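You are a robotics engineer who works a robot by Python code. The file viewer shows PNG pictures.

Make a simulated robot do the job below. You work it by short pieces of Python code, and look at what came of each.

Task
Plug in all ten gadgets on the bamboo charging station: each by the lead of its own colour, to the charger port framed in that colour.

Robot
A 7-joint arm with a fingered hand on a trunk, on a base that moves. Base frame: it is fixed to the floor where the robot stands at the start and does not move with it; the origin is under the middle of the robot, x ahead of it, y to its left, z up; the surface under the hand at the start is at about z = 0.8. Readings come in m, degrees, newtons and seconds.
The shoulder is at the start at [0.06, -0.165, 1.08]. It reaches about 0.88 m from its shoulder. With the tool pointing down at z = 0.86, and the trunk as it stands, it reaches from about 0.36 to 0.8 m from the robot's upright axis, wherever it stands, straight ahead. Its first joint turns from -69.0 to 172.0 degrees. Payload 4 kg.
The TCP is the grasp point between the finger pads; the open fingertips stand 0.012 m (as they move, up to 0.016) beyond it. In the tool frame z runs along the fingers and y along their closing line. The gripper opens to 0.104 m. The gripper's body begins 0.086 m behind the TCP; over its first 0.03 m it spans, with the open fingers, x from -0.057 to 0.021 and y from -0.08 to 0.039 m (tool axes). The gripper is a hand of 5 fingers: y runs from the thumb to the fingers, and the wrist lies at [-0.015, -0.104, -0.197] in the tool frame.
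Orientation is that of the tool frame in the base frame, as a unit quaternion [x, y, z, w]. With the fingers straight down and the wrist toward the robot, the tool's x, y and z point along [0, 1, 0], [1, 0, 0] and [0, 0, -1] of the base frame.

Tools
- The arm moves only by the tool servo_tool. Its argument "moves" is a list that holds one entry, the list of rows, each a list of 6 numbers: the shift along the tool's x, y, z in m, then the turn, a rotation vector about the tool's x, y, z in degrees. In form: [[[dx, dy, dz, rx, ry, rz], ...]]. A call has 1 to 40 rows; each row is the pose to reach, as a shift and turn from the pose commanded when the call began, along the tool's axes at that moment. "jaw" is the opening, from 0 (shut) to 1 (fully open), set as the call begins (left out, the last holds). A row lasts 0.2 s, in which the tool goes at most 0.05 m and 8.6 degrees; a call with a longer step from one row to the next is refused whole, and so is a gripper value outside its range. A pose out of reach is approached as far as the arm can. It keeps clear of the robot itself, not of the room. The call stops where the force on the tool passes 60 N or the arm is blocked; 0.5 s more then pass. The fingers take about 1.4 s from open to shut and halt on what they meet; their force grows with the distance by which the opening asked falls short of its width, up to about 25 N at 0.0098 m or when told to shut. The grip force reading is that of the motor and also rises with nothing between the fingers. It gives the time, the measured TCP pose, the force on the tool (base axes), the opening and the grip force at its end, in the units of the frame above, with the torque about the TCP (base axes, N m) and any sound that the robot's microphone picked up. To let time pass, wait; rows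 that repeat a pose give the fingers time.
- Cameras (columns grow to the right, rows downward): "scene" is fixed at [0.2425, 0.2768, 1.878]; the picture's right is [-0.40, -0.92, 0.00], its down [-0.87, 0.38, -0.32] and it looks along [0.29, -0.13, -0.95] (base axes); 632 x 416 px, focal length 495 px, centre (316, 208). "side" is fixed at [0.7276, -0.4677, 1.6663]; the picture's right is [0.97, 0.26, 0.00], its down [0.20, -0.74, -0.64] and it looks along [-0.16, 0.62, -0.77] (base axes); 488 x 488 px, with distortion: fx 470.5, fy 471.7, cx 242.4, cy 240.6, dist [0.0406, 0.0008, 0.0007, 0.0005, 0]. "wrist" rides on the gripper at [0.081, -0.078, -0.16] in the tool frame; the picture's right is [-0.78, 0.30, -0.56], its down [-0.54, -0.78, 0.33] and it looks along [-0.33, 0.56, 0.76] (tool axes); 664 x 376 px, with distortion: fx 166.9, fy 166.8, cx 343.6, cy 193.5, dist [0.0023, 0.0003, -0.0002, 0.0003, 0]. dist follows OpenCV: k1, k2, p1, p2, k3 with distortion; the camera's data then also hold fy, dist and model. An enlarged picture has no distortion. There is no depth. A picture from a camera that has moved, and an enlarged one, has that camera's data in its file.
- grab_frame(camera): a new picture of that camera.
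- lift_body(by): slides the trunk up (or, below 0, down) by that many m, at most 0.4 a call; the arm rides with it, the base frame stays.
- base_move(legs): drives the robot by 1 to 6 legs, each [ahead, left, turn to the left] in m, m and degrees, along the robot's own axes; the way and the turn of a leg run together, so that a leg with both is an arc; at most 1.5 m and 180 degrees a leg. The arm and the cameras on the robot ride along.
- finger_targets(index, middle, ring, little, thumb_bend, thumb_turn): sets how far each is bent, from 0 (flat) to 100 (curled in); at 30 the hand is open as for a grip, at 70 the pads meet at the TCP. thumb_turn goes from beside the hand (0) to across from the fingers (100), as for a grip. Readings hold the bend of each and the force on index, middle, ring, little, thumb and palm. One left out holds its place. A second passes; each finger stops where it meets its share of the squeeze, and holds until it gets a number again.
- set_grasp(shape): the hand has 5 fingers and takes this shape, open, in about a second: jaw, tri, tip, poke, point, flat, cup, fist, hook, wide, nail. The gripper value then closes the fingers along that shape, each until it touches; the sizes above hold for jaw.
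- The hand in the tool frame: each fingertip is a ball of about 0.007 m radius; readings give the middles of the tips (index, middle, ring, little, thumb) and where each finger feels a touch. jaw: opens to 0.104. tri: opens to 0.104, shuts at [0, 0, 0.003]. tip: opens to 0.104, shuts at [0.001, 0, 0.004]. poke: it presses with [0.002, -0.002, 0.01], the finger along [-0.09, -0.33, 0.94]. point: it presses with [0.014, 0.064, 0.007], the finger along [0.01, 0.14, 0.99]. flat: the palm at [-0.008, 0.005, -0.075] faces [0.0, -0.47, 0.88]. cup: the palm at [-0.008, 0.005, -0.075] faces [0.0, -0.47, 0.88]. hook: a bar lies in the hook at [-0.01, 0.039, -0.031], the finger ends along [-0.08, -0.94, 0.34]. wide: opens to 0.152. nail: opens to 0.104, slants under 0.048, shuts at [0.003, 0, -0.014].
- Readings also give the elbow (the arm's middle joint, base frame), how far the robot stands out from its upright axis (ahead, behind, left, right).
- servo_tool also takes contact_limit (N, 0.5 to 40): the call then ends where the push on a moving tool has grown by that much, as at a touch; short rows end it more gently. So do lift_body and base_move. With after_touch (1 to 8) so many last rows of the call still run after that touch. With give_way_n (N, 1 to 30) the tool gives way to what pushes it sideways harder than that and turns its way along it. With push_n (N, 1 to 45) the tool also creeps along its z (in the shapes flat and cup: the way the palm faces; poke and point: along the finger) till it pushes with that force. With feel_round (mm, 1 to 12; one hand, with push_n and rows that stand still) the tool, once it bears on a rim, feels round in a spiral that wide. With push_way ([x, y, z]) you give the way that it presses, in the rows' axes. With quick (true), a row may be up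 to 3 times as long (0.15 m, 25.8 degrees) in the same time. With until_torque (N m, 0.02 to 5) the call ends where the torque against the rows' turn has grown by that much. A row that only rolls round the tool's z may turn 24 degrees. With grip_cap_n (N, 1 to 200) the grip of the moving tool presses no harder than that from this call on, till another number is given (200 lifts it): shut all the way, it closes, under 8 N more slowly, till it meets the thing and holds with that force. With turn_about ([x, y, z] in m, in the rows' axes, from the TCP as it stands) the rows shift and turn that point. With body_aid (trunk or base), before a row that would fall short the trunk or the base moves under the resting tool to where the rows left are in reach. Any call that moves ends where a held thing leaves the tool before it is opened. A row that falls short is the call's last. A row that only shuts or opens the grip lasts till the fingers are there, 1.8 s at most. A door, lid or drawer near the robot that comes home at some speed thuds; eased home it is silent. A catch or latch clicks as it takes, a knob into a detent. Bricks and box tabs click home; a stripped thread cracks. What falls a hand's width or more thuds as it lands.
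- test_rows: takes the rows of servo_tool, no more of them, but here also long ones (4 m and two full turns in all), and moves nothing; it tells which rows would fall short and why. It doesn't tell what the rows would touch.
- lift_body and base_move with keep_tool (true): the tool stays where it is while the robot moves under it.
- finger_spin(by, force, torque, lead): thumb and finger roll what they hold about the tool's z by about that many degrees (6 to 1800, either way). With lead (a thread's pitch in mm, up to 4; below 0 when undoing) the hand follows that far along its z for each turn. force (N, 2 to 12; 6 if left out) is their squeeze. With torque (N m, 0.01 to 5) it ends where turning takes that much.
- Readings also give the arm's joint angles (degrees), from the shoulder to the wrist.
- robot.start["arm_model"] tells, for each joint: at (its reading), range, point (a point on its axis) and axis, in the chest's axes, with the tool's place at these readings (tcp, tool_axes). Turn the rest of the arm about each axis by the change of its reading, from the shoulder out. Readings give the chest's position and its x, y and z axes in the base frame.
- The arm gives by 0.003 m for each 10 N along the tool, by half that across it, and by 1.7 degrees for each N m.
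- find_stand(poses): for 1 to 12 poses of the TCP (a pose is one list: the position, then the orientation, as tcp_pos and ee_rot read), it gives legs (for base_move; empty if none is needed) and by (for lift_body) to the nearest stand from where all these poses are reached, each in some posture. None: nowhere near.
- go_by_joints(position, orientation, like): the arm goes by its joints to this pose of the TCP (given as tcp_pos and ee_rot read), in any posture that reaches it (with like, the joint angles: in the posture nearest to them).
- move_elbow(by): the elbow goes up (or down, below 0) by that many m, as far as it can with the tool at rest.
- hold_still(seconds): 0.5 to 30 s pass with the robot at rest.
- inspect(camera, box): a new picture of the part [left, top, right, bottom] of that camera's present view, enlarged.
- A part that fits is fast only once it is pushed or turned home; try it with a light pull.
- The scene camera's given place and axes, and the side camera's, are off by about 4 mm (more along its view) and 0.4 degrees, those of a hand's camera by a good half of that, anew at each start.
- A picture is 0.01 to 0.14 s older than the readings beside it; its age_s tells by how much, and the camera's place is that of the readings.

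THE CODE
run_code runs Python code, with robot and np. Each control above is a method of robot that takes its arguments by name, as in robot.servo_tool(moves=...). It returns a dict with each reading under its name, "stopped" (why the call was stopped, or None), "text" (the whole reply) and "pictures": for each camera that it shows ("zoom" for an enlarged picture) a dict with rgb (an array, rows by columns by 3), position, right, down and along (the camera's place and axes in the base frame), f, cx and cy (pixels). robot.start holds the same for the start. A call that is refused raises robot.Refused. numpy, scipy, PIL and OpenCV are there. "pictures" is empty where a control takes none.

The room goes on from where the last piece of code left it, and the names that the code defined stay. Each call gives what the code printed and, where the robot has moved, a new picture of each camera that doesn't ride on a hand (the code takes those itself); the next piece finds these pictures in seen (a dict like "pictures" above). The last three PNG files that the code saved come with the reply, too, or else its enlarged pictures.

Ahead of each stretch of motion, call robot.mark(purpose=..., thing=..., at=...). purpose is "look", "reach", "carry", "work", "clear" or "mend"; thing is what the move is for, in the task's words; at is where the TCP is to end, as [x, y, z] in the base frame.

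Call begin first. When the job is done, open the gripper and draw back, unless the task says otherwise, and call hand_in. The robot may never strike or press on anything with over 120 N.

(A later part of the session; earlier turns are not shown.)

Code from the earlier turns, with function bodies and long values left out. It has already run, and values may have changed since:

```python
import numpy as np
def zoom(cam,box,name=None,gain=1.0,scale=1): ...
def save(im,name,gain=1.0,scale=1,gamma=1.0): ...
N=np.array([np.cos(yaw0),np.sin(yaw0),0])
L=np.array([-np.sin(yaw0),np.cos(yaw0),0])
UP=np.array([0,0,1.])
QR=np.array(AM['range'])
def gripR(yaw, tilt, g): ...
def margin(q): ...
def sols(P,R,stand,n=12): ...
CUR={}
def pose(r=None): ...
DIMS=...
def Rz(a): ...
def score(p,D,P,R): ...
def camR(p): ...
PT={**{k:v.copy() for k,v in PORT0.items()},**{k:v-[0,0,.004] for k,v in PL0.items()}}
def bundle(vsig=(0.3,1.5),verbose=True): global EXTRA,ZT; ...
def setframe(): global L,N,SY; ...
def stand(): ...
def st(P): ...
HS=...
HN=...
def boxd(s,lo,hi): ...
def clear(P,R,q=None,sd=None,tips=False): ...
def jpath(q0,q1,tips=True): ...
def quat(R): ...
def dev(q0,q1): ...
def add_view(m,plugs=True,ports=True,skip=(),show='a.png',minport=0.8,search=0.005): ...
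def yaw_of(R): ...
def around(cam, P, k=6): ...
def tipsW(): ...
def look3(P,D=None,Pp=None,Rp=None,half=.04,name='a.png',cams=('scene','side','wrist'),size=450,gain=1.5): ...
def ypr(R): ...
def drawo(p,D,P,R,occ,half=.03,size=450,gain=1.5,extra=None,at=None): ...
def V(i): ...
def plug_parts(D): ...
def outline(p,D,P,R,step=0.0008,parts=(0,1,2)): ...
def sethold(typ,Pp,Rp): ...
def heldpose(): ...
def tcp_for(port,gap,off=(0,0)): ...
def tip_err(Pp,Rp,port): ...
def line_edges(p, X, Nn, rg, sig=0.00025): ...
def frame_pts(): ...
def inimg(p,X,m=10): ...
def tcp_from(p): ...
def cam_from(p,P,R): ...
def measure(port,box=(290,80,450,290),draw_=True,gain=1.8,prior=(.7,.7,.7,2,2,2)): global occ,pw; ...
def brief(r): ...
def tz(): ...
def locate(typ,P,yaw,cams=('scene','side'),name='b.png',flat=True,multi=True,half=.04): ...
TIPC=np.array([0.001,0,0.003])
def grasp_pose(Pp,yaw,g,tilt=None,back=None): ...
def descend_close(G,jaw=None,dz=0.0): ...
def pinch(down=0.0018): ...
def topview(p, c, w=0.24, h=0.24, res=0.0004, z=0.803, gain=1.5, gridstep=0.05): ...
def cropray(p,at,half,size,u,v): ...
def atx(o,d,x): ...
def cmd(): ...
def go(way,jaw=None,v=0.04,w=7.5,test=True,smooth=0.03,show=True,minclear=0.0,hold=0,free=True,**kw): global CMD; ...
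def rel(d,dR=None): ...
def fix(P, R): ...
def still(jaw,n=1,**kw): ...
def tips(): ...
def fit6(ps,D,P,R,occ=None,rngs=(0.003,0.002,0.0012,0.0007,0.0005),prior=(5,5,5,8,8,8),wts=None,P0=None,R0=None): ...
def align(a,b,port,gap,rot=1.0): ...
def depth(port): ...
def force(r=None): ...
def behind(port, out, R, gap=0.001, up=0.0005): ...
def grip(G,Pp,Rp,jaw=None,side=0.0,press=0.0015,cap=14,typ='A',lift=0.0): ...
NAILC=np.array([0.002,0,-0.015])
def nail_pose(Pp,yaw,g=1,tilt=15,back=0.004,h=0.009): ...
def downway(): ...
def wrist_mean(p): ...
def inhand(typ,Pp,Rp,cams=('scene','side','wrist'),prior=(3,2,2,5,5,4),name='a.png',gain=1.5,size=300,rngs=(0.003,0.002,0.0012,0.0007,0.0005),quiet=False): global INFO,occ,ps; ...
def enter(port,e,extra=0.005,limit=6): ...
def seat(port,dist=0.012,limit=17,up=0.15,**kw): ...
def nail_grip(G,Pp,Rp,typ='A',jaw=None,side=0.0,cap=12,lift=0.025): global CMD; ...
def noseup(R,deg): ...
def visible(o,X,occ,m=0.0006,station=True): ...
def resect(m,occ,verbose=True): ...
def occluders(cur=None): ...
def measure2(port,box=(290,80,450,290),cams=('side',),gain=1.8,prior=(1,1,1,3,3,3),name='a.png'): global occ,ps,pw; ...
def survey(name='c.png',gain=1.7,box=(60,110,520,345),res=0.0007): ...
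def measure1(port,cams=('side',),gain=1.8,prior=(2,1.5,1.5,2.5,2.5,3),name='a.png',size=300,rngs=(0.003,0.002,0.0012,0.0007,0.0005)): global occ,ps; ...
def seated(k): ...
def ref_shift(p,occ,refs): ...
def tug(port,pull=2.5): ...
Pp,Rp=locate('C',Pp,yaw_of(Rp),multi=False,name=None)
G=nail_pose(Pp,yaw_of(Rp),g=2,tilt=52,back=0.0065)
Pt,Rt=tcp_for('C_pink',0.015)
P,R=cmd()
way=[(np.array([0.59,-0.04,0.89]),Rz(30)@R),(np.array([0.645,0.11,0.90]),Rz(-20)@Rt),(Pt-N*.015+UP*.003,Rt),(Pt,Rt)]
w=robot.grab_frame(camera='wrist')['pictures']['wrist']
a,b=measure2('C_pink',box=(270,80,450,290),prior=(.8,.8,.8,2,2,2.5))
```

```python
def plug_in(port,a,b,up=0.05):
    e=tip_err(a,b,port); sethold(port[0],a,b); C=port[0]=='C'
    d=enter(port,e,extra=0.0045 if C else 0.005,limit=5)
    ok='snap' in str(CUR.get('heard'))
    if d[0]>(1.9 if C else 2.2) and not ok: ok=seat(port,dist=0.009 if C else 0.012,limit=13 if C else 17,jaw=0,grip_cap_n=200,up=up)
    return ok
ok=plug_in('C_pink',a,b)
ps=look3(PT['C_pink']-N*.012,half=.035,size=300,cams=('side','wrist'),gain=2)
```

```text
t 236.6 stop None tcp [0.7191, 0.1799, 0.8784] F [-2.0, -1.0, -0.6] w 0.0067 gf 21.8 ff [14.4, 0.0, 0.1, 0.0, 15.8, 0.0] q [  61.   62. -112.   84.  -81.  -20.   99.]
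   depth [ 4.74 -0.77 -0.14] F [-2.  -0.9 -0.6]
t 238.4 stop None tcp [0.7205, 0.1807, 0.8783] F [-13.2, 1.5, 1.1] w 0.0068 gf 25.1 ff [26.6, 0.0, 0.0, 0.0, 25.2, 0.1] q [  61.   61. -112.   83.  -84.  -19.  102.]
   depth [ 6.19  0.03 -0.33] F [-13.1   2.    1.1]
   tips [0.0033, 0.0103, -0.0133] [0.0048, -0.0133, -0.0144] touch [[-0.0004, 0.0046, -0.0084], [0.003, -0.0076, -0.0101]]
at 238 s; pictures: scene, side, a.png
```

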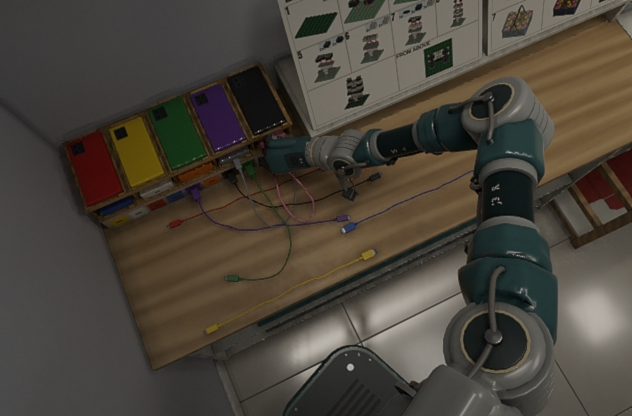

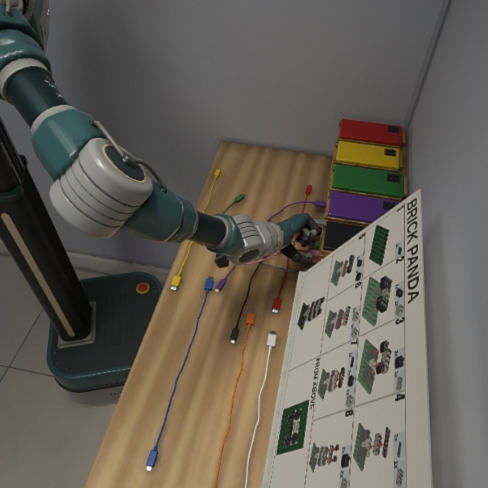

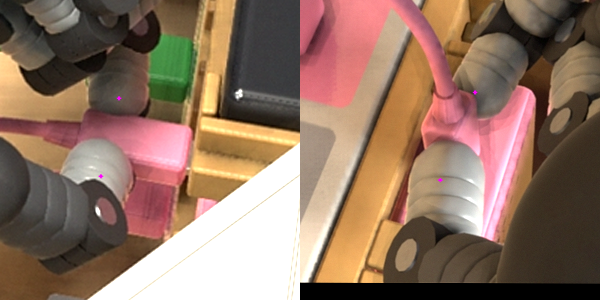

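```python
ok=seat('C_pink',dist=0.005,limit=9,up=0.05)
ps=look3(PT['C_pink']-N*.012,half=.035,size=300,cams=('side','wrist'),gain=2)
```

```text
t 239.7 stop None tcp [0.7284, 0.1816, 0.8784] F [-8.3, 0.4, 1.9] w 0.0071 gf 24.8 ff [23.4, 0.0, 0.2, 0.0, 23.6, 0.1] q [  61.   61. -112.   81.  -86.  -19.  104.]
   depth [14.11  0.61 -0.16] F [-8.3  0.7  1.9]
   tips [0.0026, 0.0101, -0.0139] [0.0044, -0.0144, -0.0156] touch [[0.0001, 0.0048, -0.0091], [0.0018, -0.0093, -0.009]]
at 240 s; pictures: scene, side, a.png
```

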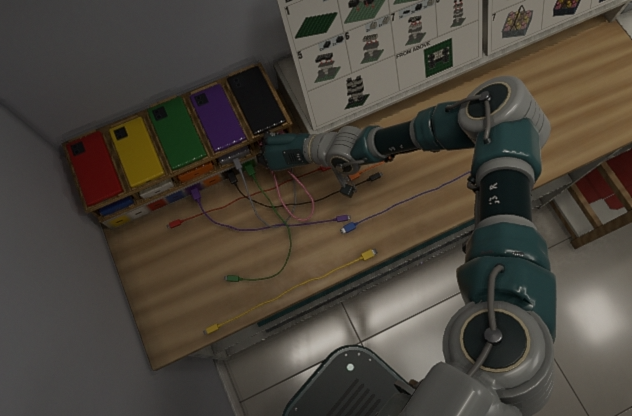

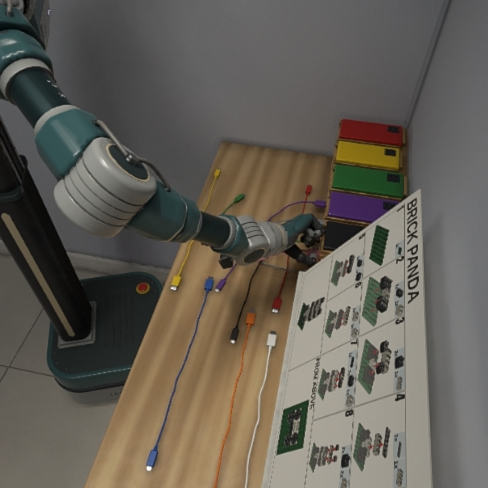

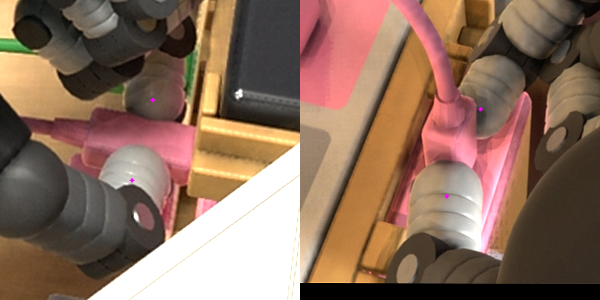

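```python
def shoulder(port,out,limit=20,cap=24,push=0.016,show=True):
    F=force(); D=DIMS[port[0]]; nail=CUR['shape']=='nail'
    r=go([rel(-N*(-F[0])*0.00066+(L*F[1]+UP*F[2])*.0003)],v=0.004,test=False,minclear=-0.015,free=False,show=False)
    r=still((2*D['b']+0.005)/0.104)
    R=pose()[1]; c=PT[port]-N*(out+2*D['a']+0.0085)+UP*(0.002 if nail else 0.0005)
    r=go([fix(c-R@(np.array([.003,-.001,-.014]) if nail else TIPC),R)],v=0.007,test=False,minclear=-0.015,free=False)
    r=still(0,grip_cap_n=cap); tips()
    if show: look3(PT[port]-N*.02,half=.03,size=300,cams=('side','wrist'),gain=2,name='b.png')
    r=go([rel(N*push+UP*push*.08)],v=0.0015,contact_limit=limit,test=False,minclear=-0.015,free=False); print('   F',force()); tips()
    return 'snap' in str(r.get('heard'))
ok=shoulder('C_pink',0.003)
ps=look3(PT['C_pink']-N*.02,half=.03,size=300,cams=('side','wrist'),gain=2)
```

```text
t 242.0 stop None tcp [0.7277, 0.181, 0.8799] F [-0.2, 0.2, 0.3] w 0.018 gf 0.0 ff [0.0, 0.0, 0.3, 0.0, 0.0, 0.0] q [  61.   61. -112.   82.  -84.  -19.  102.]
t 243.4 stop None tcp [0.7034, 0.1797, 0.8771] F [0.4, 0.3, 0.0] w 0.018 gf 0.1 ff [0.1, 0.0, 0.0, 0.0, 0.1, 0.0] q [  59.   63. -111.   87.  -78.  -21.   94.]
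t 245.2 stop None tcp [0.7029, 0.18, 0.8773] F [-1.0, 0.1, 1.2] w 0.0 gf 24.4 ff [20.2, 0.0, 0.0, 0.0, 19.7, 0.1] q [  59.   63. -111.   87.  -78.  -21.   94.]
   tips [0.0049, 0.0046, -0.013] [0.0026, -0.0118, -0.0149] touch [[-0.0001, -0.0005, -0.0065], [-0.0011, -0.0056, -0.0072]]
t 248.4 stop stopped in row 13: the force on the tool changed by as much as was asked; the commanded pose now lies on the row's line, as far along as the tool got tcp [0.7059, 0.1812, 0.8745] F [-6.6, -0.7, 0.7] w 0.0 gf 24.1 ff [22.6, 0.0, 0.0, 0.0, 23.4, 0.1] q [  59.   62. -111.   85.  -80.  -20.   97.]
  HEARD snap
   F [-6.6 -0.4  0.7]
   tips [0.0038, 0.0059, -0.013] [0.0026, -0.0118, -0.0149] touch [[0.0007, 0.0004, -0.0068], [0.0, -0.0067, -0.0069]]
at 248 s; pictures: scene, side, b.png, a.png
```

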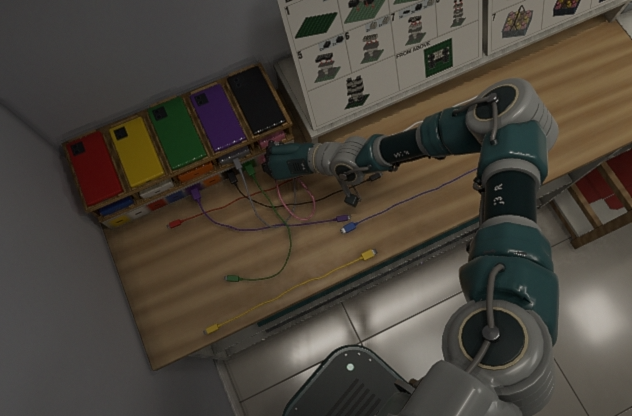

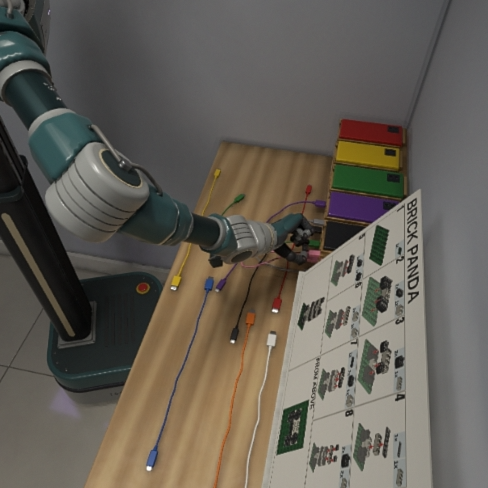

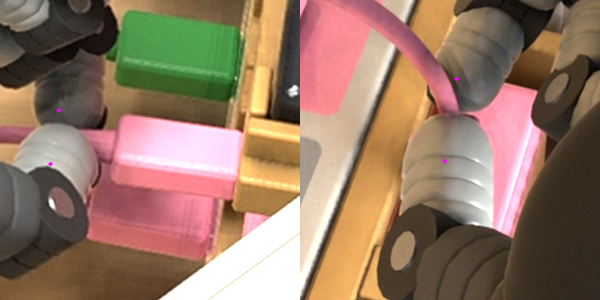

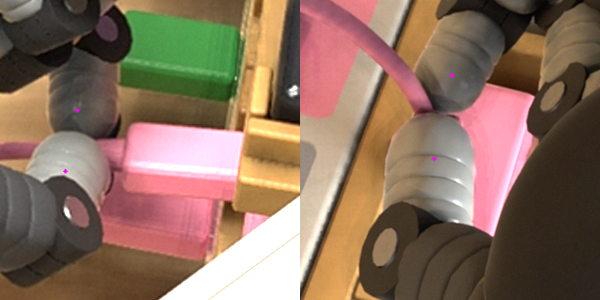

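```python
tug('C_pink')
robot.mark(purpose='clear',thing="pink lead's gadget plug",at=list(pose()[0]-N*.05+UP*.05))
r=still(0.2)
Pp,Rp=locate('C',[0.585,-0.015,ZT],-92,name=None)
G=nail_pose(Pp,yaw_of(Rp),g=2,tilt=40,back=0.005); print(clear(*G)[:2])
P,R=cmd()
robot.mark(purpose='reach',thing="black lead's gadget plug",at=list(G[0]))
r=go([(P-N*.015+UP*.025,R),(P-N*.06+UP*.05-L*.04,Rz(-15)@R),(G[0]+UP*.07,G[1]),(G[0]+UP*.014,G[1])],jaw=0.21,smooth=.015,minclear=-0.003); print((pose()[0]-G[0])*1e3); tips()
Pp,Rp=locate('C',Pp,yaw_of(Rp),multi=False,name=None)
ps=look3(Pp,DIMS['C'],Pp,Rp,half=.05,size=330,cams=('side','wrist'))
```

```text
t 249.5 stop None tcp [0.7041, 0.1806, 0.8746] F [2.0, -0.1, -0.1] w 0.0 gf 23.6 ff [19.4, 0.0, 0.1, 0.0, 19.2, 0.0] q [  59.   63. -111.   86.  -79.  -20.   96.]
   pull [ 2.  -0.2 -0.1] -1.8
t 250.7 stop None tcp [0.7037, 0.1814, 0.8748] F [-0.2, 0.0, -0.1] w 0.0218 gf 0.1 ff [0.1, 0.1, 0.1, 0.0, 0.0, 0.1] q [  59.   63. -111.   86.  -79.  -20.   96.]
plug [ 0.5902 -0.0117  0.8048] [-88.5  -0.9   0.3] [0.98] [160]
[(0.007946019650562861, 'table', 'thb1'), (0.06944665338856221, 'ledge', 'lknk')]
t 254.6 stop None tcp [0.5926, -0.0182, 0.8142] F [0.8, -0.6, -0.6] w 0.0215 gf 0.0 ff [0.0, 0.0, 0.0, 0.0, 0.1, 0.0] q [  50.   60. -109.   94.    9.  -78.   89.]
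[ 2.2476 -0.3544 15.1552]
   tips [0.0023, 0.0184, -0.0142] [0.0018, -0.0188, -0.0149] touch None
plug [ 0.5902 -0.0115  0.8046] [-88.9  -1.    1.1] [0.82 0.89] [11, 140]
at 255 s; pictures: scene, side, a.png
```

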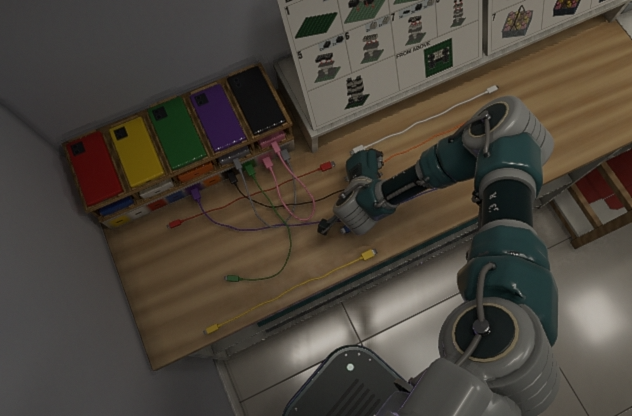

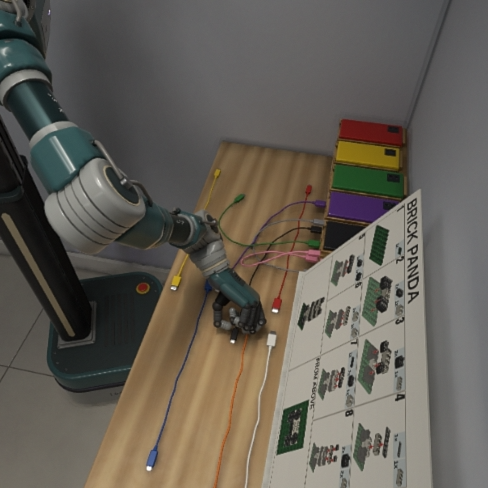

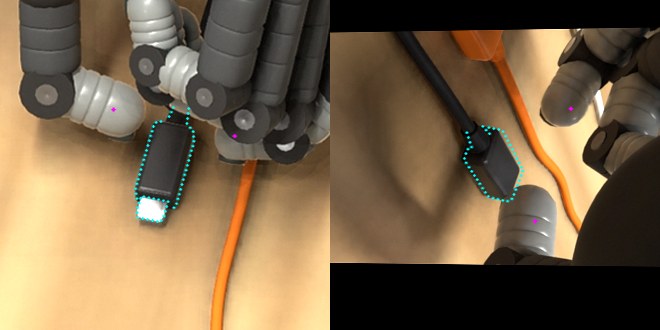

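```python
G=nail_pose(Pp,yaw_of(Rp),g=2,tilt=40,back=0.005)
nail_grip(G,Pp,Rz(yaw_of(Rp)),typ='C',lift=0.028,cap=14,jaw=0.185,side=-0.002)
a,b=inhand('C',*heldpose(),size=360)
```

```text
t 256.4 stop stopped in row 7: the force on the tool changed by as much as was asked; the commanded pose now lies on the row's line, as far along as the tool got tcp [0.5909, -0.017, 0.7988] F [-0.1, -0.6, 0.3] w 0.0206 gf 0.0 ff [0.1, 0.1, 0.0, 0.0, 0.0, 0.0] q [  48.   59. -109.   92.    9.  -77.   90.]
   off [ 0.6  0.7 -0.2]
   z -0.3 [-0.2, -1.2, 4.2] [3.1, 0.1, 0.1, 0.1, 0.0, 0.1]
t 258.2 stop None tcp [0.5914, -0.0165, 0.799] F [0.5, -0.3, 4.0] w 0.0094 gf 13.7 ff [11.2, 0.0, 0.0, 0.0, 10.3, 0.0] q [  48.   59. -109.   92.    9.  -77.   90.]
   tips [0.0025, 0.0115, -0.0137] [0.0016, -0.0132, -0.0154] touch [[0.001, 0.0056, -0.0088], [0.0013, -0.0071, -0.0116]]
t 260.4 stop None tcp [0.5889, -0.018, 0.8261] F [0.3, 0.6, 0.4] w 0.0079 gf 6.5 ff [5.9, 0.0, 0.0, 0.0, 5.7, 0.1] q [  50.   62. -108.   97.    9.  -79.   88.]
   tips [0.0023, 0.0108, -0.0132] [0.0027, -0.0128, -0.0152] touch [[0.0015, 0.0056, -0.0115], [0.0022, -0.0064, -0.0129]]
held [ 0.5888 -0.012   0.8301] [-89.6  -0.3  -4.7] good [0.62 0.92 0.88] [45, 96, 50] sd [0.13 0.09 0.24 1.64 0.71 0.63] sh [-0.25 -0.01 -0.08] moved [-1.   0.8 -2.1]
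at 260 s; pictures: scene, side, a.png
```

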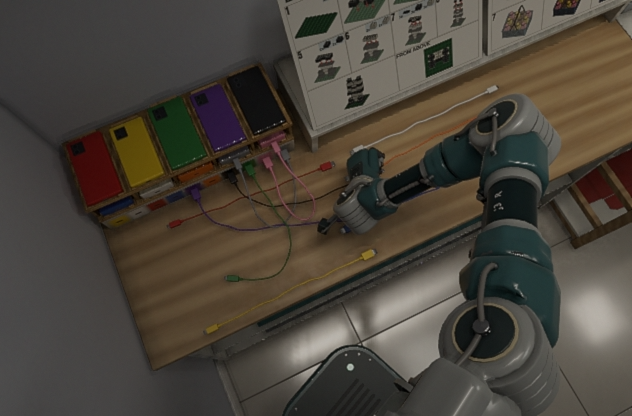

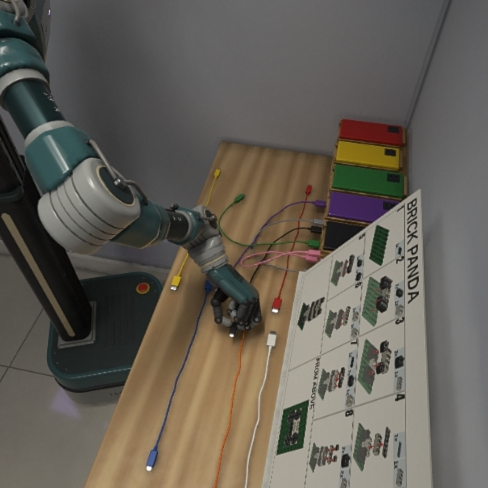

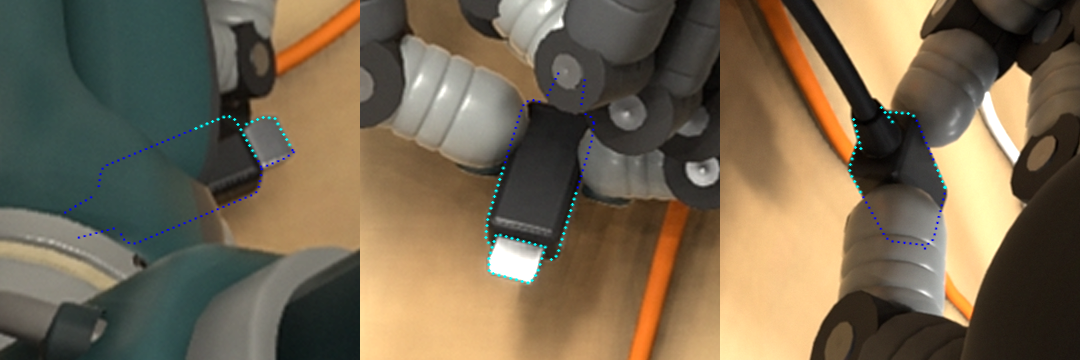

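```python
sethold('C',a+INFO['sh']*.5,b); Pt,Rt=tcp_for('C_black',0.015); P,R=cmd(); print(clear(*tcp_for('C_black',-0.0064))[:2])
robot.mark(purpose='carry',thing="black lead's gadget plug",at=list(Pt))
way=[(np.array([0.595,0.03,0.90]),Rz(30)@R),(np.array([0.645,0.135,0.94]),Rz(-15)@Rt),(Pt-N*.015+UP*.002,Rt),(Pt,Rt)]
r=go(way,v=0.025,jaw=0,grip_cap_n=22,smooth=.015); tips()
a,b=measure2('C_black',box=(240,80,420,290),prior=(1.2,1.2,1.2,3,3,3),gain=2.2)
w=robot.grab_frame(camera='wrist')['pictures']['wrist']; save(w['rgb'],'b.png',1.5,1.3)
```

```text
[(0.007974567156755574, 'station', 'thb1'), (0.044699592355500854, 'poster', 'thb1')]
t 264.6 stop None tcp [0.7011, 0.177, 0.9377] F [0.5, 0.0, -0.4] w 0.0065 gf 9.9 ff [9.4, 0.0, 0.0, 0.0, 9.4, 0.0] q [ 46.  71. -81.  93. -59.   4.  78.]
   tips [0.0048, 0.0099, -0.0126] [0.0027, -0.0128, -0.0152] touch [[0.002, 0.005, -0.0104], [0.0023, -0.0086, -0.012]]
resect [-0.34  0.17  0.67 -0.11 -0.84  0.52] edges 440 good 0.72 ports 10
read [-14.57  -1.98  -0.41] pred [-14.42  -0.77  -0.54] fit [-13.98  -1.75   0.19] [2.  2.4 3.4] [0.91 0.88] [46, 105]
at 265 s; pictures: scene, side, a.png, b.png
```

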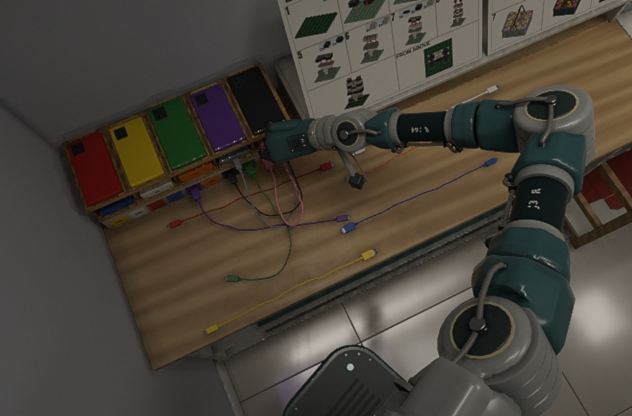

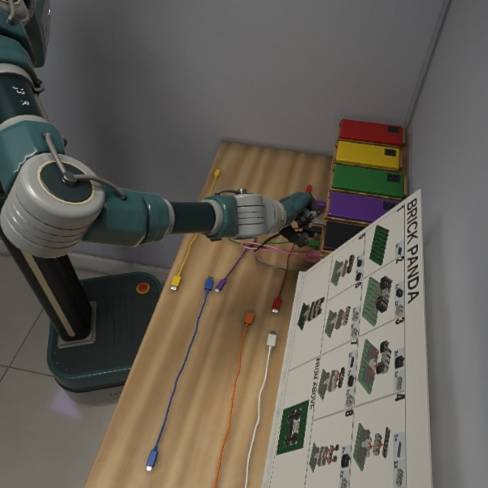

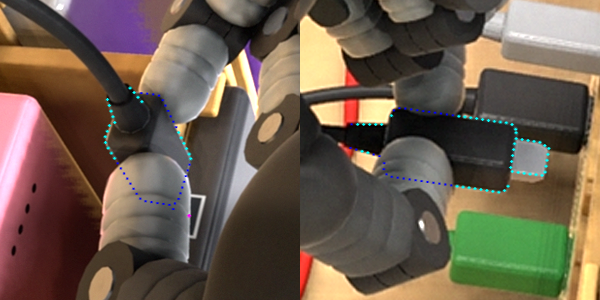

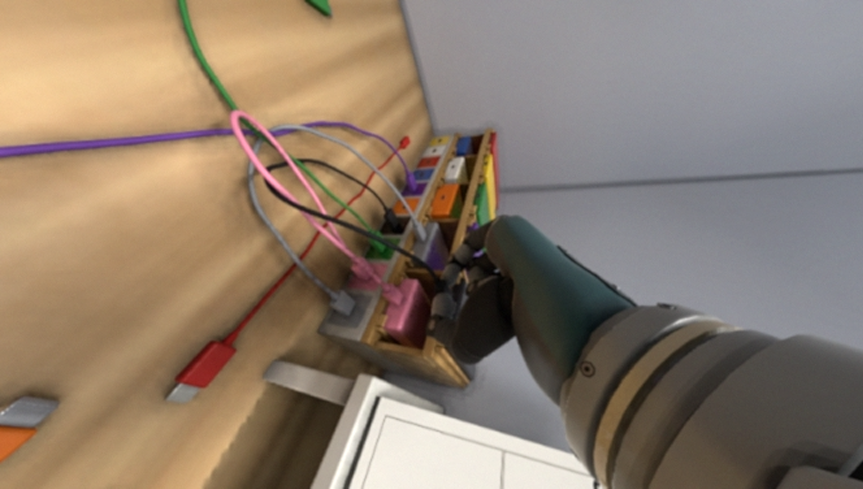

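```python
robot.mark(purpose='work',thing="black lead's gadget plug",at=list(tcp_for('C_black',-0.0064)[0]))
r=go([align(a,b,'C_black',0.0042,rot=0.7)],v=0.004,w=2,test=False,free=False)
a,b=measure2('C_black',box=(240,80,420,290),prior=(.8,.8,.8,2,2,2.5),gain=2.2,name='b.png')
e=tip_err(a,b,'C_black')
if abs(e[1])<1.6 and abs(e[2])<1.6:
    ok=plug_in('C_black',a,b)
    ps=look3(PT['C_black']-N*.012,half=.035,size=300,cams=('side','wrist'),gain=2)
```

```text
t 266.5 stop None tcp [0.7104, 0.1803, 0.9374] F [0.7, -0.1, -0.2] w 0.0065 gf 10.1 ff [9.4, 0.1, 0.0, 0.0, 9.3, 0.0] q [ 60.  70. -97.  92. -65.   4.  88.]
resect [-0.35 -0.61  0.89 -1.06 -1.26 -0.79] edges 440 good 0.73 ports 10
read [-4.58  0.16 -0.32] pred [-5.04  0.18 -0.65] fit [-5.17  0.07 -0.62] [2.2 0.6 1.9] [0.79 0.73] [47, 99]
t 268.5 stop None tcp [0.7179, 0.1812, 0.9372] F [-5.0, 0.0, 1.3] w 0.0068 gf 21.9 ff [18.5, 0.0, 0.1, 0.0, 19.0, 0.1] q [ 58.  69. -92.  90. -63.   6.  86.]
   depth [ 2.36  0.67 -0.82] F [-5.   0.2  1.3]
t 270.4 stop None tcp [0.7208, 0.1812, 0.9375] F [-11.5, 0.4, 1.1] w 0.0075 gf 25.2 ff [22.9, 0.0, 0.0, 0.1, 22.8, 0.0] q [ 56.  68. -90.  88. -62.   8.  84.]
   depth [ 5.29  0.64 -0.6 ] F [-11.5   0.9   1.1]
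   tips [0.0043, 0.0101, -0.0135] [0.0051, -0.0131, -0.0152] touch [[0.0018, 0.005, -0.0102], [0.0025, -0.0071, -0.0097]]
at 270 s; pictures: scene, side, b.png, a.png
```

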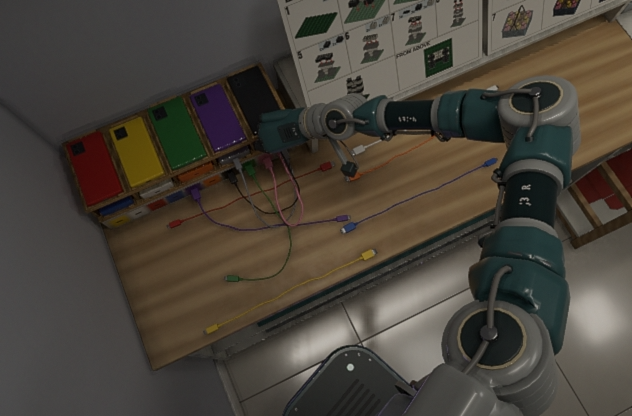

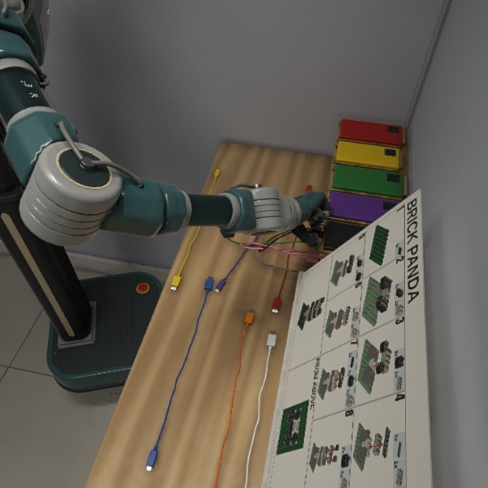

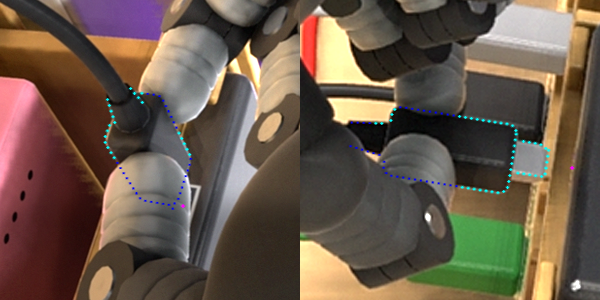

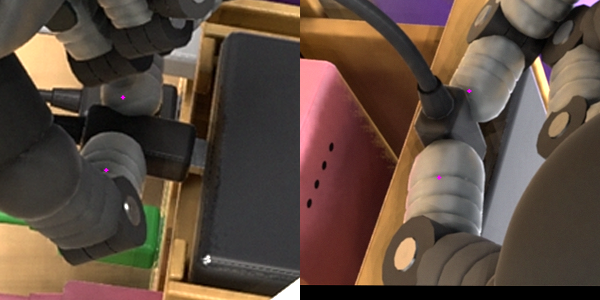

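```python
ok=seat('C_black',dist=0.004,limit=8,up=0.1)
if not ok:
    ps=look3(PT['C_black']-N*.012,half=.035,size=300,cams=('side',),gain=2,name='c.png')
    ok=shoulder('C_black',0.003)
ps=look3(PT['C_black']-N*.012,half=.035,size=300,cams=('side','wrist'),gain=2)
```

```text
t 271.6 stop None tcp [0.7252, 0.1806, 0.9388] F [-11.2, -1.2, -0.7] w 0.0073 gf 24.5 ff [23.2, 0.0, 0.1, 0.0, 24.0, 0.0] q [ 56.  68. -89.  88. -61.   8.  83.]
  HEARD snap
   depth [ 9.66 -0.14  0.7 ] F [-11.2  -0.7  -0.7]
   tips [0.0043, 0.0101, -0.0135] [0.0051, -0.0131, -0.0152] touch [[0.0008, 0.0054, -0.0096], [0.0026, -0.0068, -0.0112]]
at 272 s; pictures: scene, side, a.png
```

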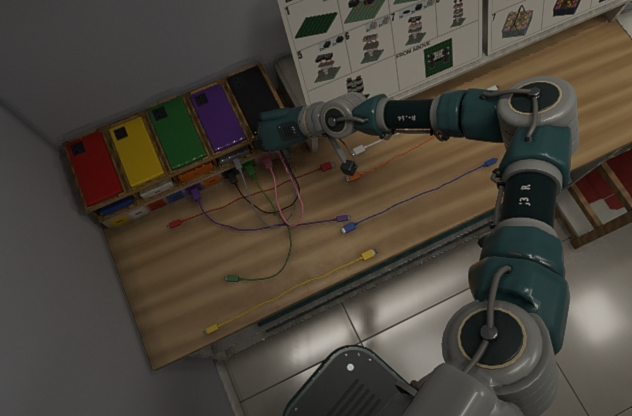

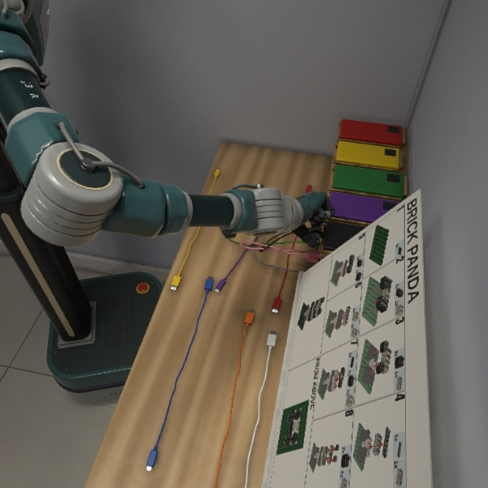

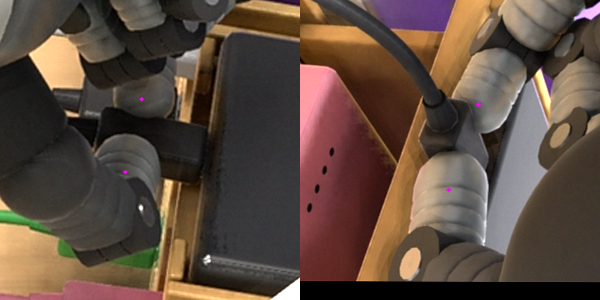

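```python
tug('C_black')
robot.mark(purpose='clear',thing="black lead's gadget plug",at=list(pose()[0]-N*.08+UP*.04))
r=still(0.2)
P,R=cmd()
r=go([(P-N*.015+UP*.025,R),(P-N*.09+UP*.03-L*.06,Rz(-15)@R),(np.array([0.54,0.0,0.92]),gripR(92,15,1))],smooth=.015,minclear=-0.003)
m=survey()
z=zoom('side',[170,220,290,340],'a.png',1.5,1.3)
```

```text
t 273.1 stop None tcp [0.7222, 0.1794, 0.9398] F [-1.4, 0.1, -0.9] w 0.0063 gf 11.1 ff [11.7, 0.1, 0.0, 0.0, 12.0, 0.1] q [ 58.  69. -92.  89. -62.   7.  85.]
   pull [-1.4  0.2 -0.9] -3.0
t 274.6 stop None tcp [0.7224, 0.1793, 0.9399] F [0.0, 0.4, 0.2] w 0.0206 gf 0.2 ff [0.0, 0.0, 0.0, 0.0, 0.0, 0.0] q [ 58.  69. -92.  89. -62.   7.  85.]
t 279.3 stop None tcp [0.5384, 0.0008, 0.9185] F [0.7, -0.4, 0.2] w 0.0206 gf 0.2 ff [0.0, 0.0, 0.0, 0.0, 0.0, 0.1] q [  92.  102. -142.  115.    4.  -20.  104.]
at 279 s; pictures: scene, side, c.png, a.png
```

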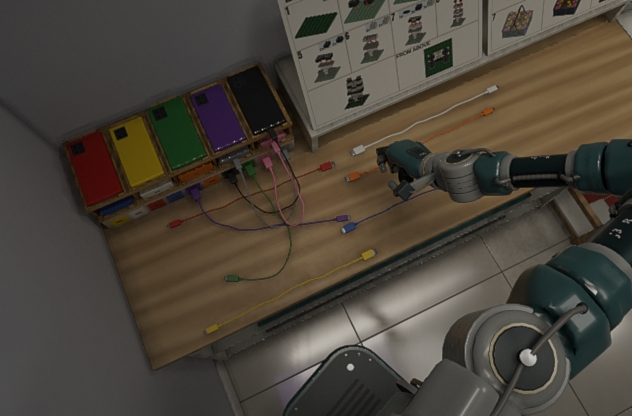

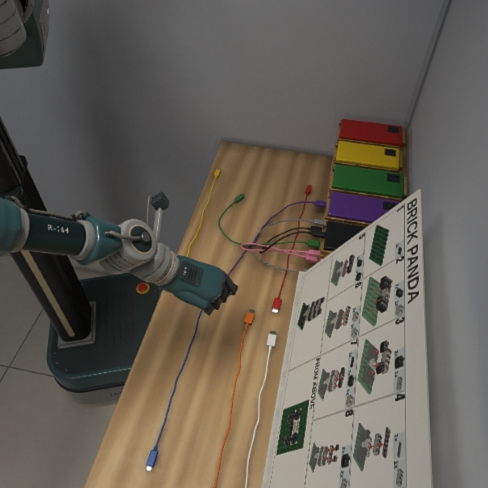

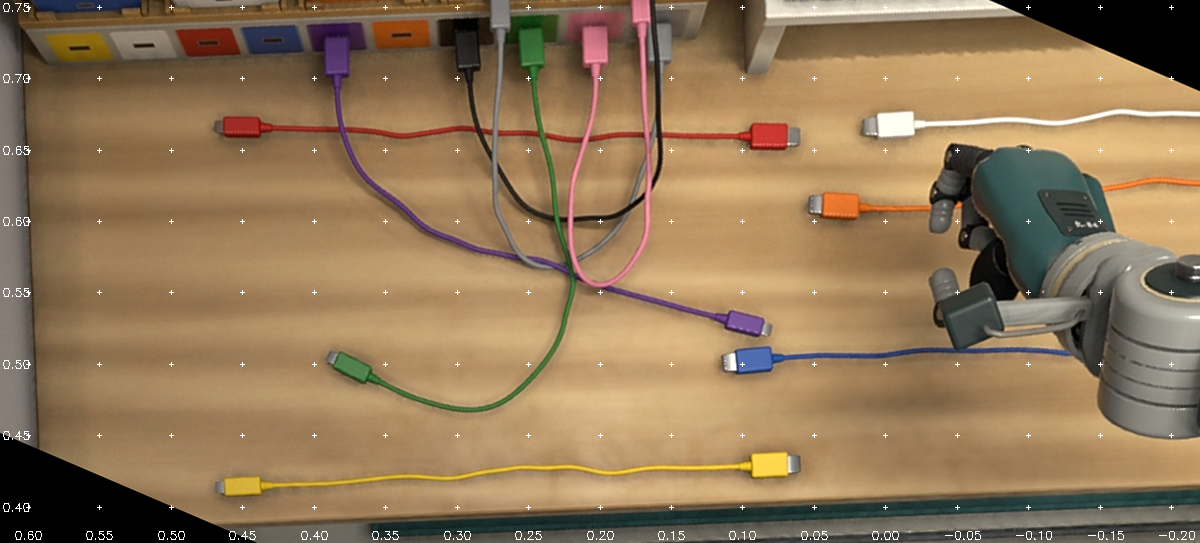

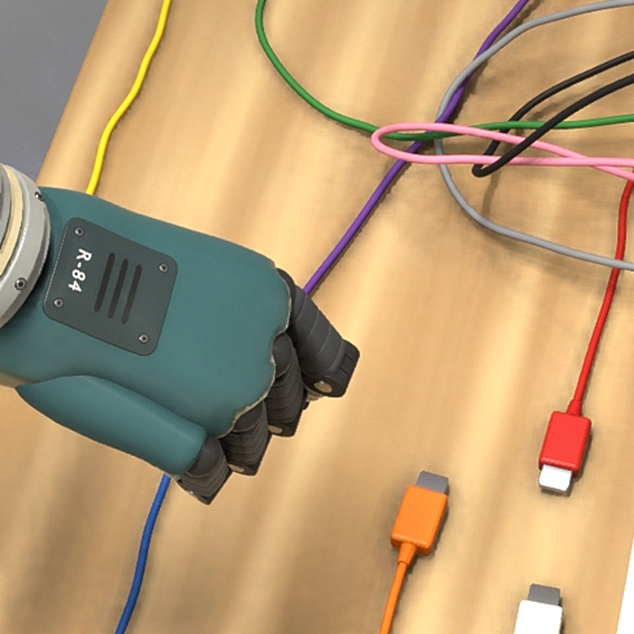

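```python
survey()
```

```text
at 279 s; pictures: c.png
```

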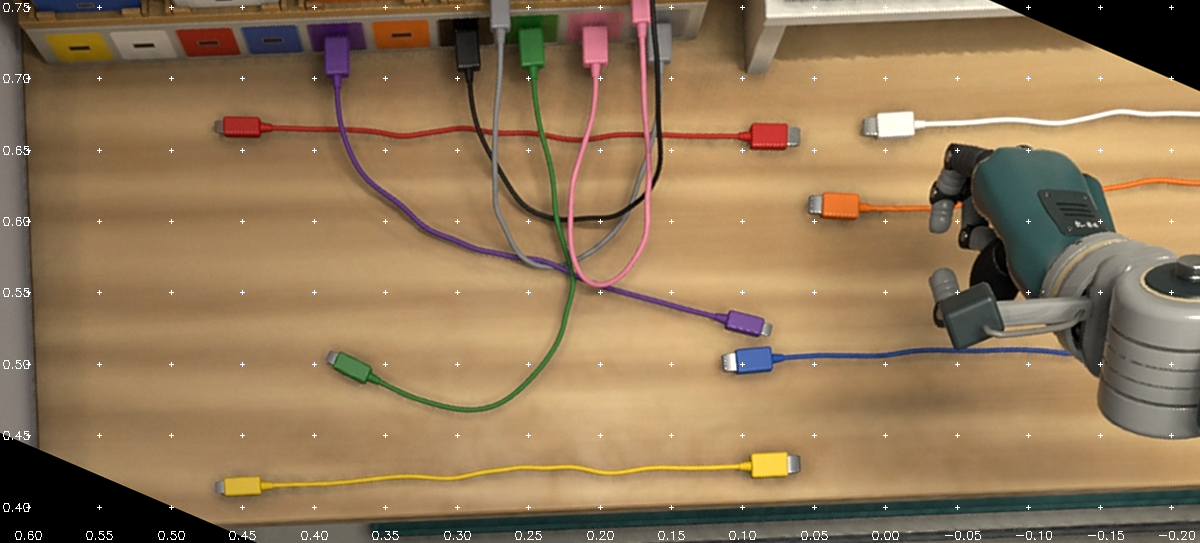

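```python
print(QR, NAILC, stand())
def port_pose(port,g,tilt,gap=0.0,back=0.004,shape='nail'):
    D=DIMS[port[0]]; R=gripR(SY,tilt,g); c=PT[port]-N*(D['a']*2+0.0005+gap-D['a']+back)
    return (c+UP*0.0045-R@NAILC,R) if shape=='nail' else (c+UP*0.002-R@TIPC,R)
P,R=port_pose('A_blue',1,20)
import itertools,time
t0=time.time()
for bx,by,h,cz in itertools.product((0.06,0.12),(0.23,0.32),(25,50,75),(1.2,1.3)):
    sd=(bx,by,h,cz); S=sols(P,R,sd,n=5)
    if S:
        q=S[0]; print(sd,np.round(q),round(margin(q),1),[(round(c[0],3),c[1],c[2]) for c in clear(P,R,q,sd)[:3]])
    else: print(sd,None)
print(time.time()-t0)
save(seen['scene']['rgb'] if 'scene' in seen else robot.grab_frame(camera='scene')['pictures']['scene']['rgb'],'a.png',gain=1.5,scale=1.5)
save(robot.grab_frame(camera='side')['pictures']['side']['rgb'],'b.png',gain=1.3,scale=1.6)
```

```text
[[ -66.  170.]
 [ -23.  147.]
 [-147.  147.]
 [   2.  144.]
 [-164.  164.]
 [-115.  115.]
 [-172.  172.]] [ 0.002  0.    -0.015] (0.0635, 0.2248, np.float64(24.97362630994373), 1.3515)
(0.06, 0.23, 25, 1.2) [ 51. -20.   2.  38. -55. -99. 130.] 3.2 [(0.008, 'wall', 'wrist'), (0.011, 'station', 'thb1'), (0.032, 'table', 'thb1')]
(0.06, 0.23, 25, 1.3) None
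(0.06, 0.23, 50, 1.2) [  80.   39. -111.   68. -110.   97.   -1.] 18.2 [(0.008, 'wall', 'wrist'), (0.011, 'station', 'thb1'), (0.032, 'table', 'thb1')]
(0.06, 0.23, 50, 1.3) [  68.   31. -108.   52. -114.   88.   -3.] 27.0 [(0.008, 'wall', 'wrist'), (0.011, 'station', 'thb1'), (0.032, 'table', 'thb1')]
(0.06, 0.23, 75, 1.2) [ 49.  -4.  74.  84. -86. -79.  99.] 19.3 [(0.008, 'wall', 'wrist'), (0.011, 'station', 'thb1'), (0.032, 'table', 'thb1')]
(0.06, 0.23, 75, 1.3) [  54.   66.  -96.   70. -114.   85.    4.] 29.7 [(0.008, 'wall', 'wrist'), (0.011, 'station', 'thb1'), (0.032, 'table', 'thb1')]
(0.06, 0.32, 25, 1.2) [  82.   17. -114.   64. -113.   94.   -7.] 20.8 [(0.008, 'wall', 'wrist'), (0.011, 'station', 'thb1'), (0.032, 'table', 'thb1')]
(0.06, 0.32, 25, 1.3) [ 38. -14.   6.  46. -56. -88. 128.] 9.1 [(0.008, 'wall', 'wrist'), (0.011, 'station', 'thb1'), (0.032, 'table', 'thb1')]
(0.06, 0.32, 50, 1.2) [ 36. -13.  42.  84. -72. -90. 100.] 10.0 [(0.008, 'wall', 'wrist'), (0.011, 'station', 'thb1'), (0.032, 'table', 'thb1')]
(0.06, 0.32, 50, 1.3) [ 31.  -9.  42.  70. -68. -82. 113.] 13.5 [(0.008, 'wall', 'wrist'), (0.011, 'station', 'thb1'), (0.032, 'table', 'thb1')]
(0.06, 0.32, 75, 1.2) [  21.   88.  -56.   95. -117.   92.    4.] 22.8 [(0.008, 'wall', 'wrist'), (0.011, 'station', 'thb1'), (0.032, 'table', 'thb1')]
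(0.06, 0.32, 75, 1.3) [ 34.  -1.  79.  82. -72. -71. 101.] 21.9 [(-0.006, 'wall', 'elbow'), (0.011, 'station', 'thb1'), (0.032, 'table', 'thb1')]
(0.12, 0.23, 25, 1.2) [  81.    3. -115.   58. -107.   98.   -2.] 17.0 [(0.008, 'wall', 'wrist'), (0.011, 'station', 'thb1'), (0.032, 'table', 'thb1')]
(0.12, 0.23, 25, 1.3) [  67.   -4. -112.   38. -117.   90.   -7.] 19.4 [(0.008, 'wall', 'wrist'), (0.011, 'station', 'thb1'), (0.032, 'table', 'thb1')]
(0.12, 0.23, 50, 1.2) [  82.   40. -113.   81. -107.   99.   10.] 15.6 [(0.008, 'wall', 'wrist'), (0.011, 'station', 'thb1'), (0.032, 'table', 'thb1')]
(0.12, 0.23, 50, 1.3) [  69.   33. -110.   66. -114.   92.    8.] 23.3 [(0.008, 'wall', 'wrist'), (0.011, 'station', 'thb1'), (0.032, 'table', 'thb1')]
(0.12, 0.23, 75, 1.2) [  64.   76.  -95.   95. -113.  101.   14.] 14.5 [(0.008, 'wall', 'wrist'), (0.011, 'station', 'thb1'), (0.032, 'table', 'thb1')]
(0.12, 0.23, 75, 1.3) [  54.   67.  -96.   82. -115.   89.   15.] 26.1 [(0.008, 'wall', 'wrist'), (0.011, 'station', 'thb1'), (0.032, 'table', 'thb1')]
(0.12, 0.32, 25, 1.2) [  84.   19. -117.   78. -110.   97.    4.] 18.2 [(0.008, 'wall', 'wrist'), (0.011, 'station', 'thb1'), (0.032, 'table', 'thb1')]
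(0.12, 0.32, 25, 1.3) [  71.   14. -115.   63. -118.   91.    2.] 24.4 [(0.008, 'wall', 'wrist'), (0.011, 'station', 'thb1'), (0.032, 'table', 'thb1')]
(0.12, 0.32, 50, 1.2) [ 26. -17.  33.  96. -69. -96. 100.] 6.3 [(0.008, 'wall', 'wrist'), (0.011, 'station', 'thb1'), (0.032, 'table', 'thb1')]
(0.12, 0.32, 50, 1.3) [  66.   48. -109.   82. -120.   91.   12.] 23.8 [(0.008, 'wall', 'wrist'), (0.011, 'station', 'thb1'), (0.032, 'table', 'thb1')]
(0.12, 0.32, 75, 1.2) [ 40. -12.  77. 107. -76. -77.  86.] 11.2 [(-0.047, 'wall', 'elbow'), (0.011, 'station', 'thb1'), (0.032, 'table', 'thb1')]
(0.12, 0.32, 75, 1.3) [  37.   78.  -85.   93. -120.   85.   17.] 30.3 [(0.008, 'wall', 'wrist'), (0.011, 'station', 'thb1'), (0.032, 'table', 'thb1')]
4.110076665878296
at 279 s; pictures: a.png, b.png
```

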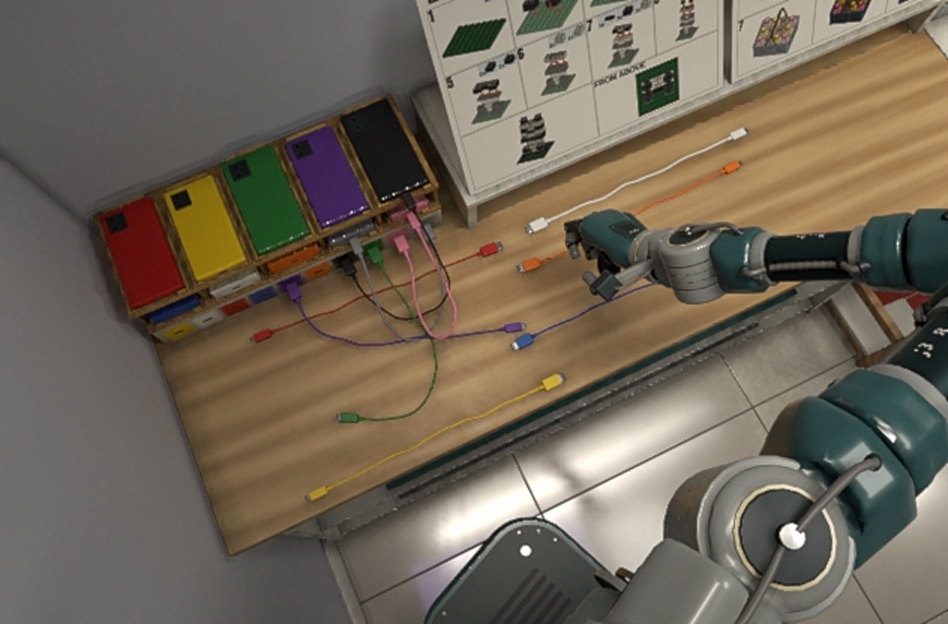

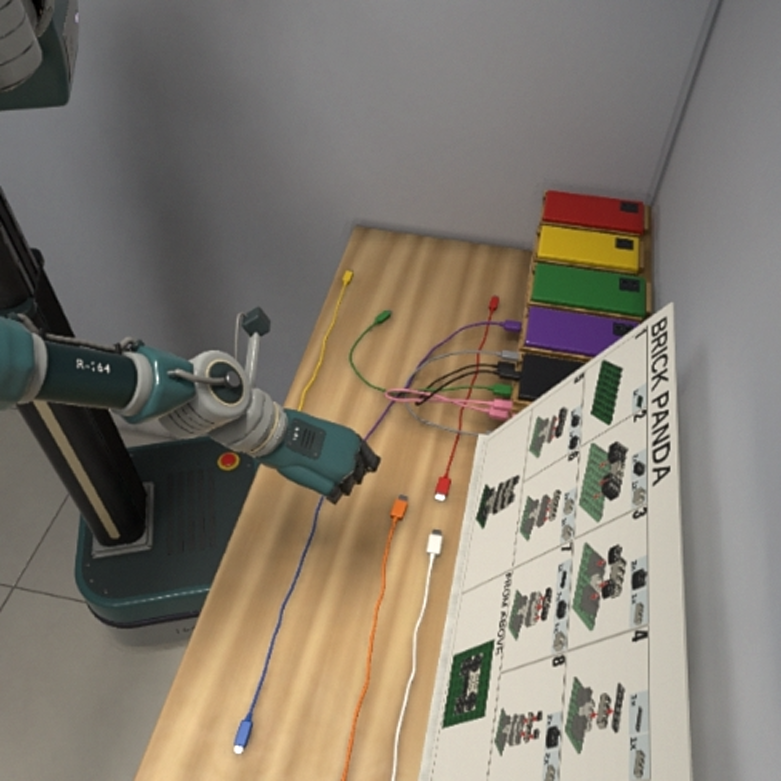

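```python
p1=around('scene',np.array([.57,.22,.82])); p2=around('side',np.array([.60,.24,.85]),k=4)
save(np.hstack([drawo(p1,None,np.array([.57,.22,.82]),None,None,half=.075,size=560,gain=1.7),drawo(p2,None,np.array([.61,.24,.86]),None,None,half=.11,size=560,gain=1.4)]),'a.png')
Pp,Rp=locate('C',[.528,.097,0],-103)
Pb,Rb=locate('A',[.502,.093,0],93,name='c.png')
print(list(zip(HN,np.round(HS,3).tolist())))
```

```text
plug [0.5279 0.0992 0.8047] [-104.    -0.8    0.9] [0.94] [168]
plug [0.5023 0.0928 0.8047] [95.4 -0.2 -2. ] [0.86] [191]
[('lit1', [-0.044, 0.013, -0.044, 0.008]), ('lit2', [-0.037, -0.004, -0.048, 0.008]), ('ring1', [-0.029, 0.024, -0.035, 0.009]), ('ring2', [-0.026, 0.0, -0.036, 0.009]), ('mid', [-0.011, 0.02, -0.03, 0.009]), ('ipip', [0.004, 0.033, -0.035, 0.009]), ('iknk', [0.01, 0.028, -0.075, 0.013]), ('lknk', [-0.046, 0.025, -0.07, 0.012]), ('palm1', [0.0, 0.0, -0.1, 0.024]), ('palm2', [-0.035, 0.0, -0.1, 0.024]), ('palm3', [-0.015, -0.03, -0.11, 0.036]), ('thb1', [0.0, -0.028, -0.025, 0.01]), ('thb2', [0.005, -0.036, -0.06, 0.016]), ('flange', [-0.015, -0.06, -0.14, 0.045]), ('wrist', [-0.015, -0.104, -0.197, 0.068]), ('cam', [0.088, -0.087, -0.172, 0.024])]
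at 279 s; pictures: a.png, b.png, c.png
```

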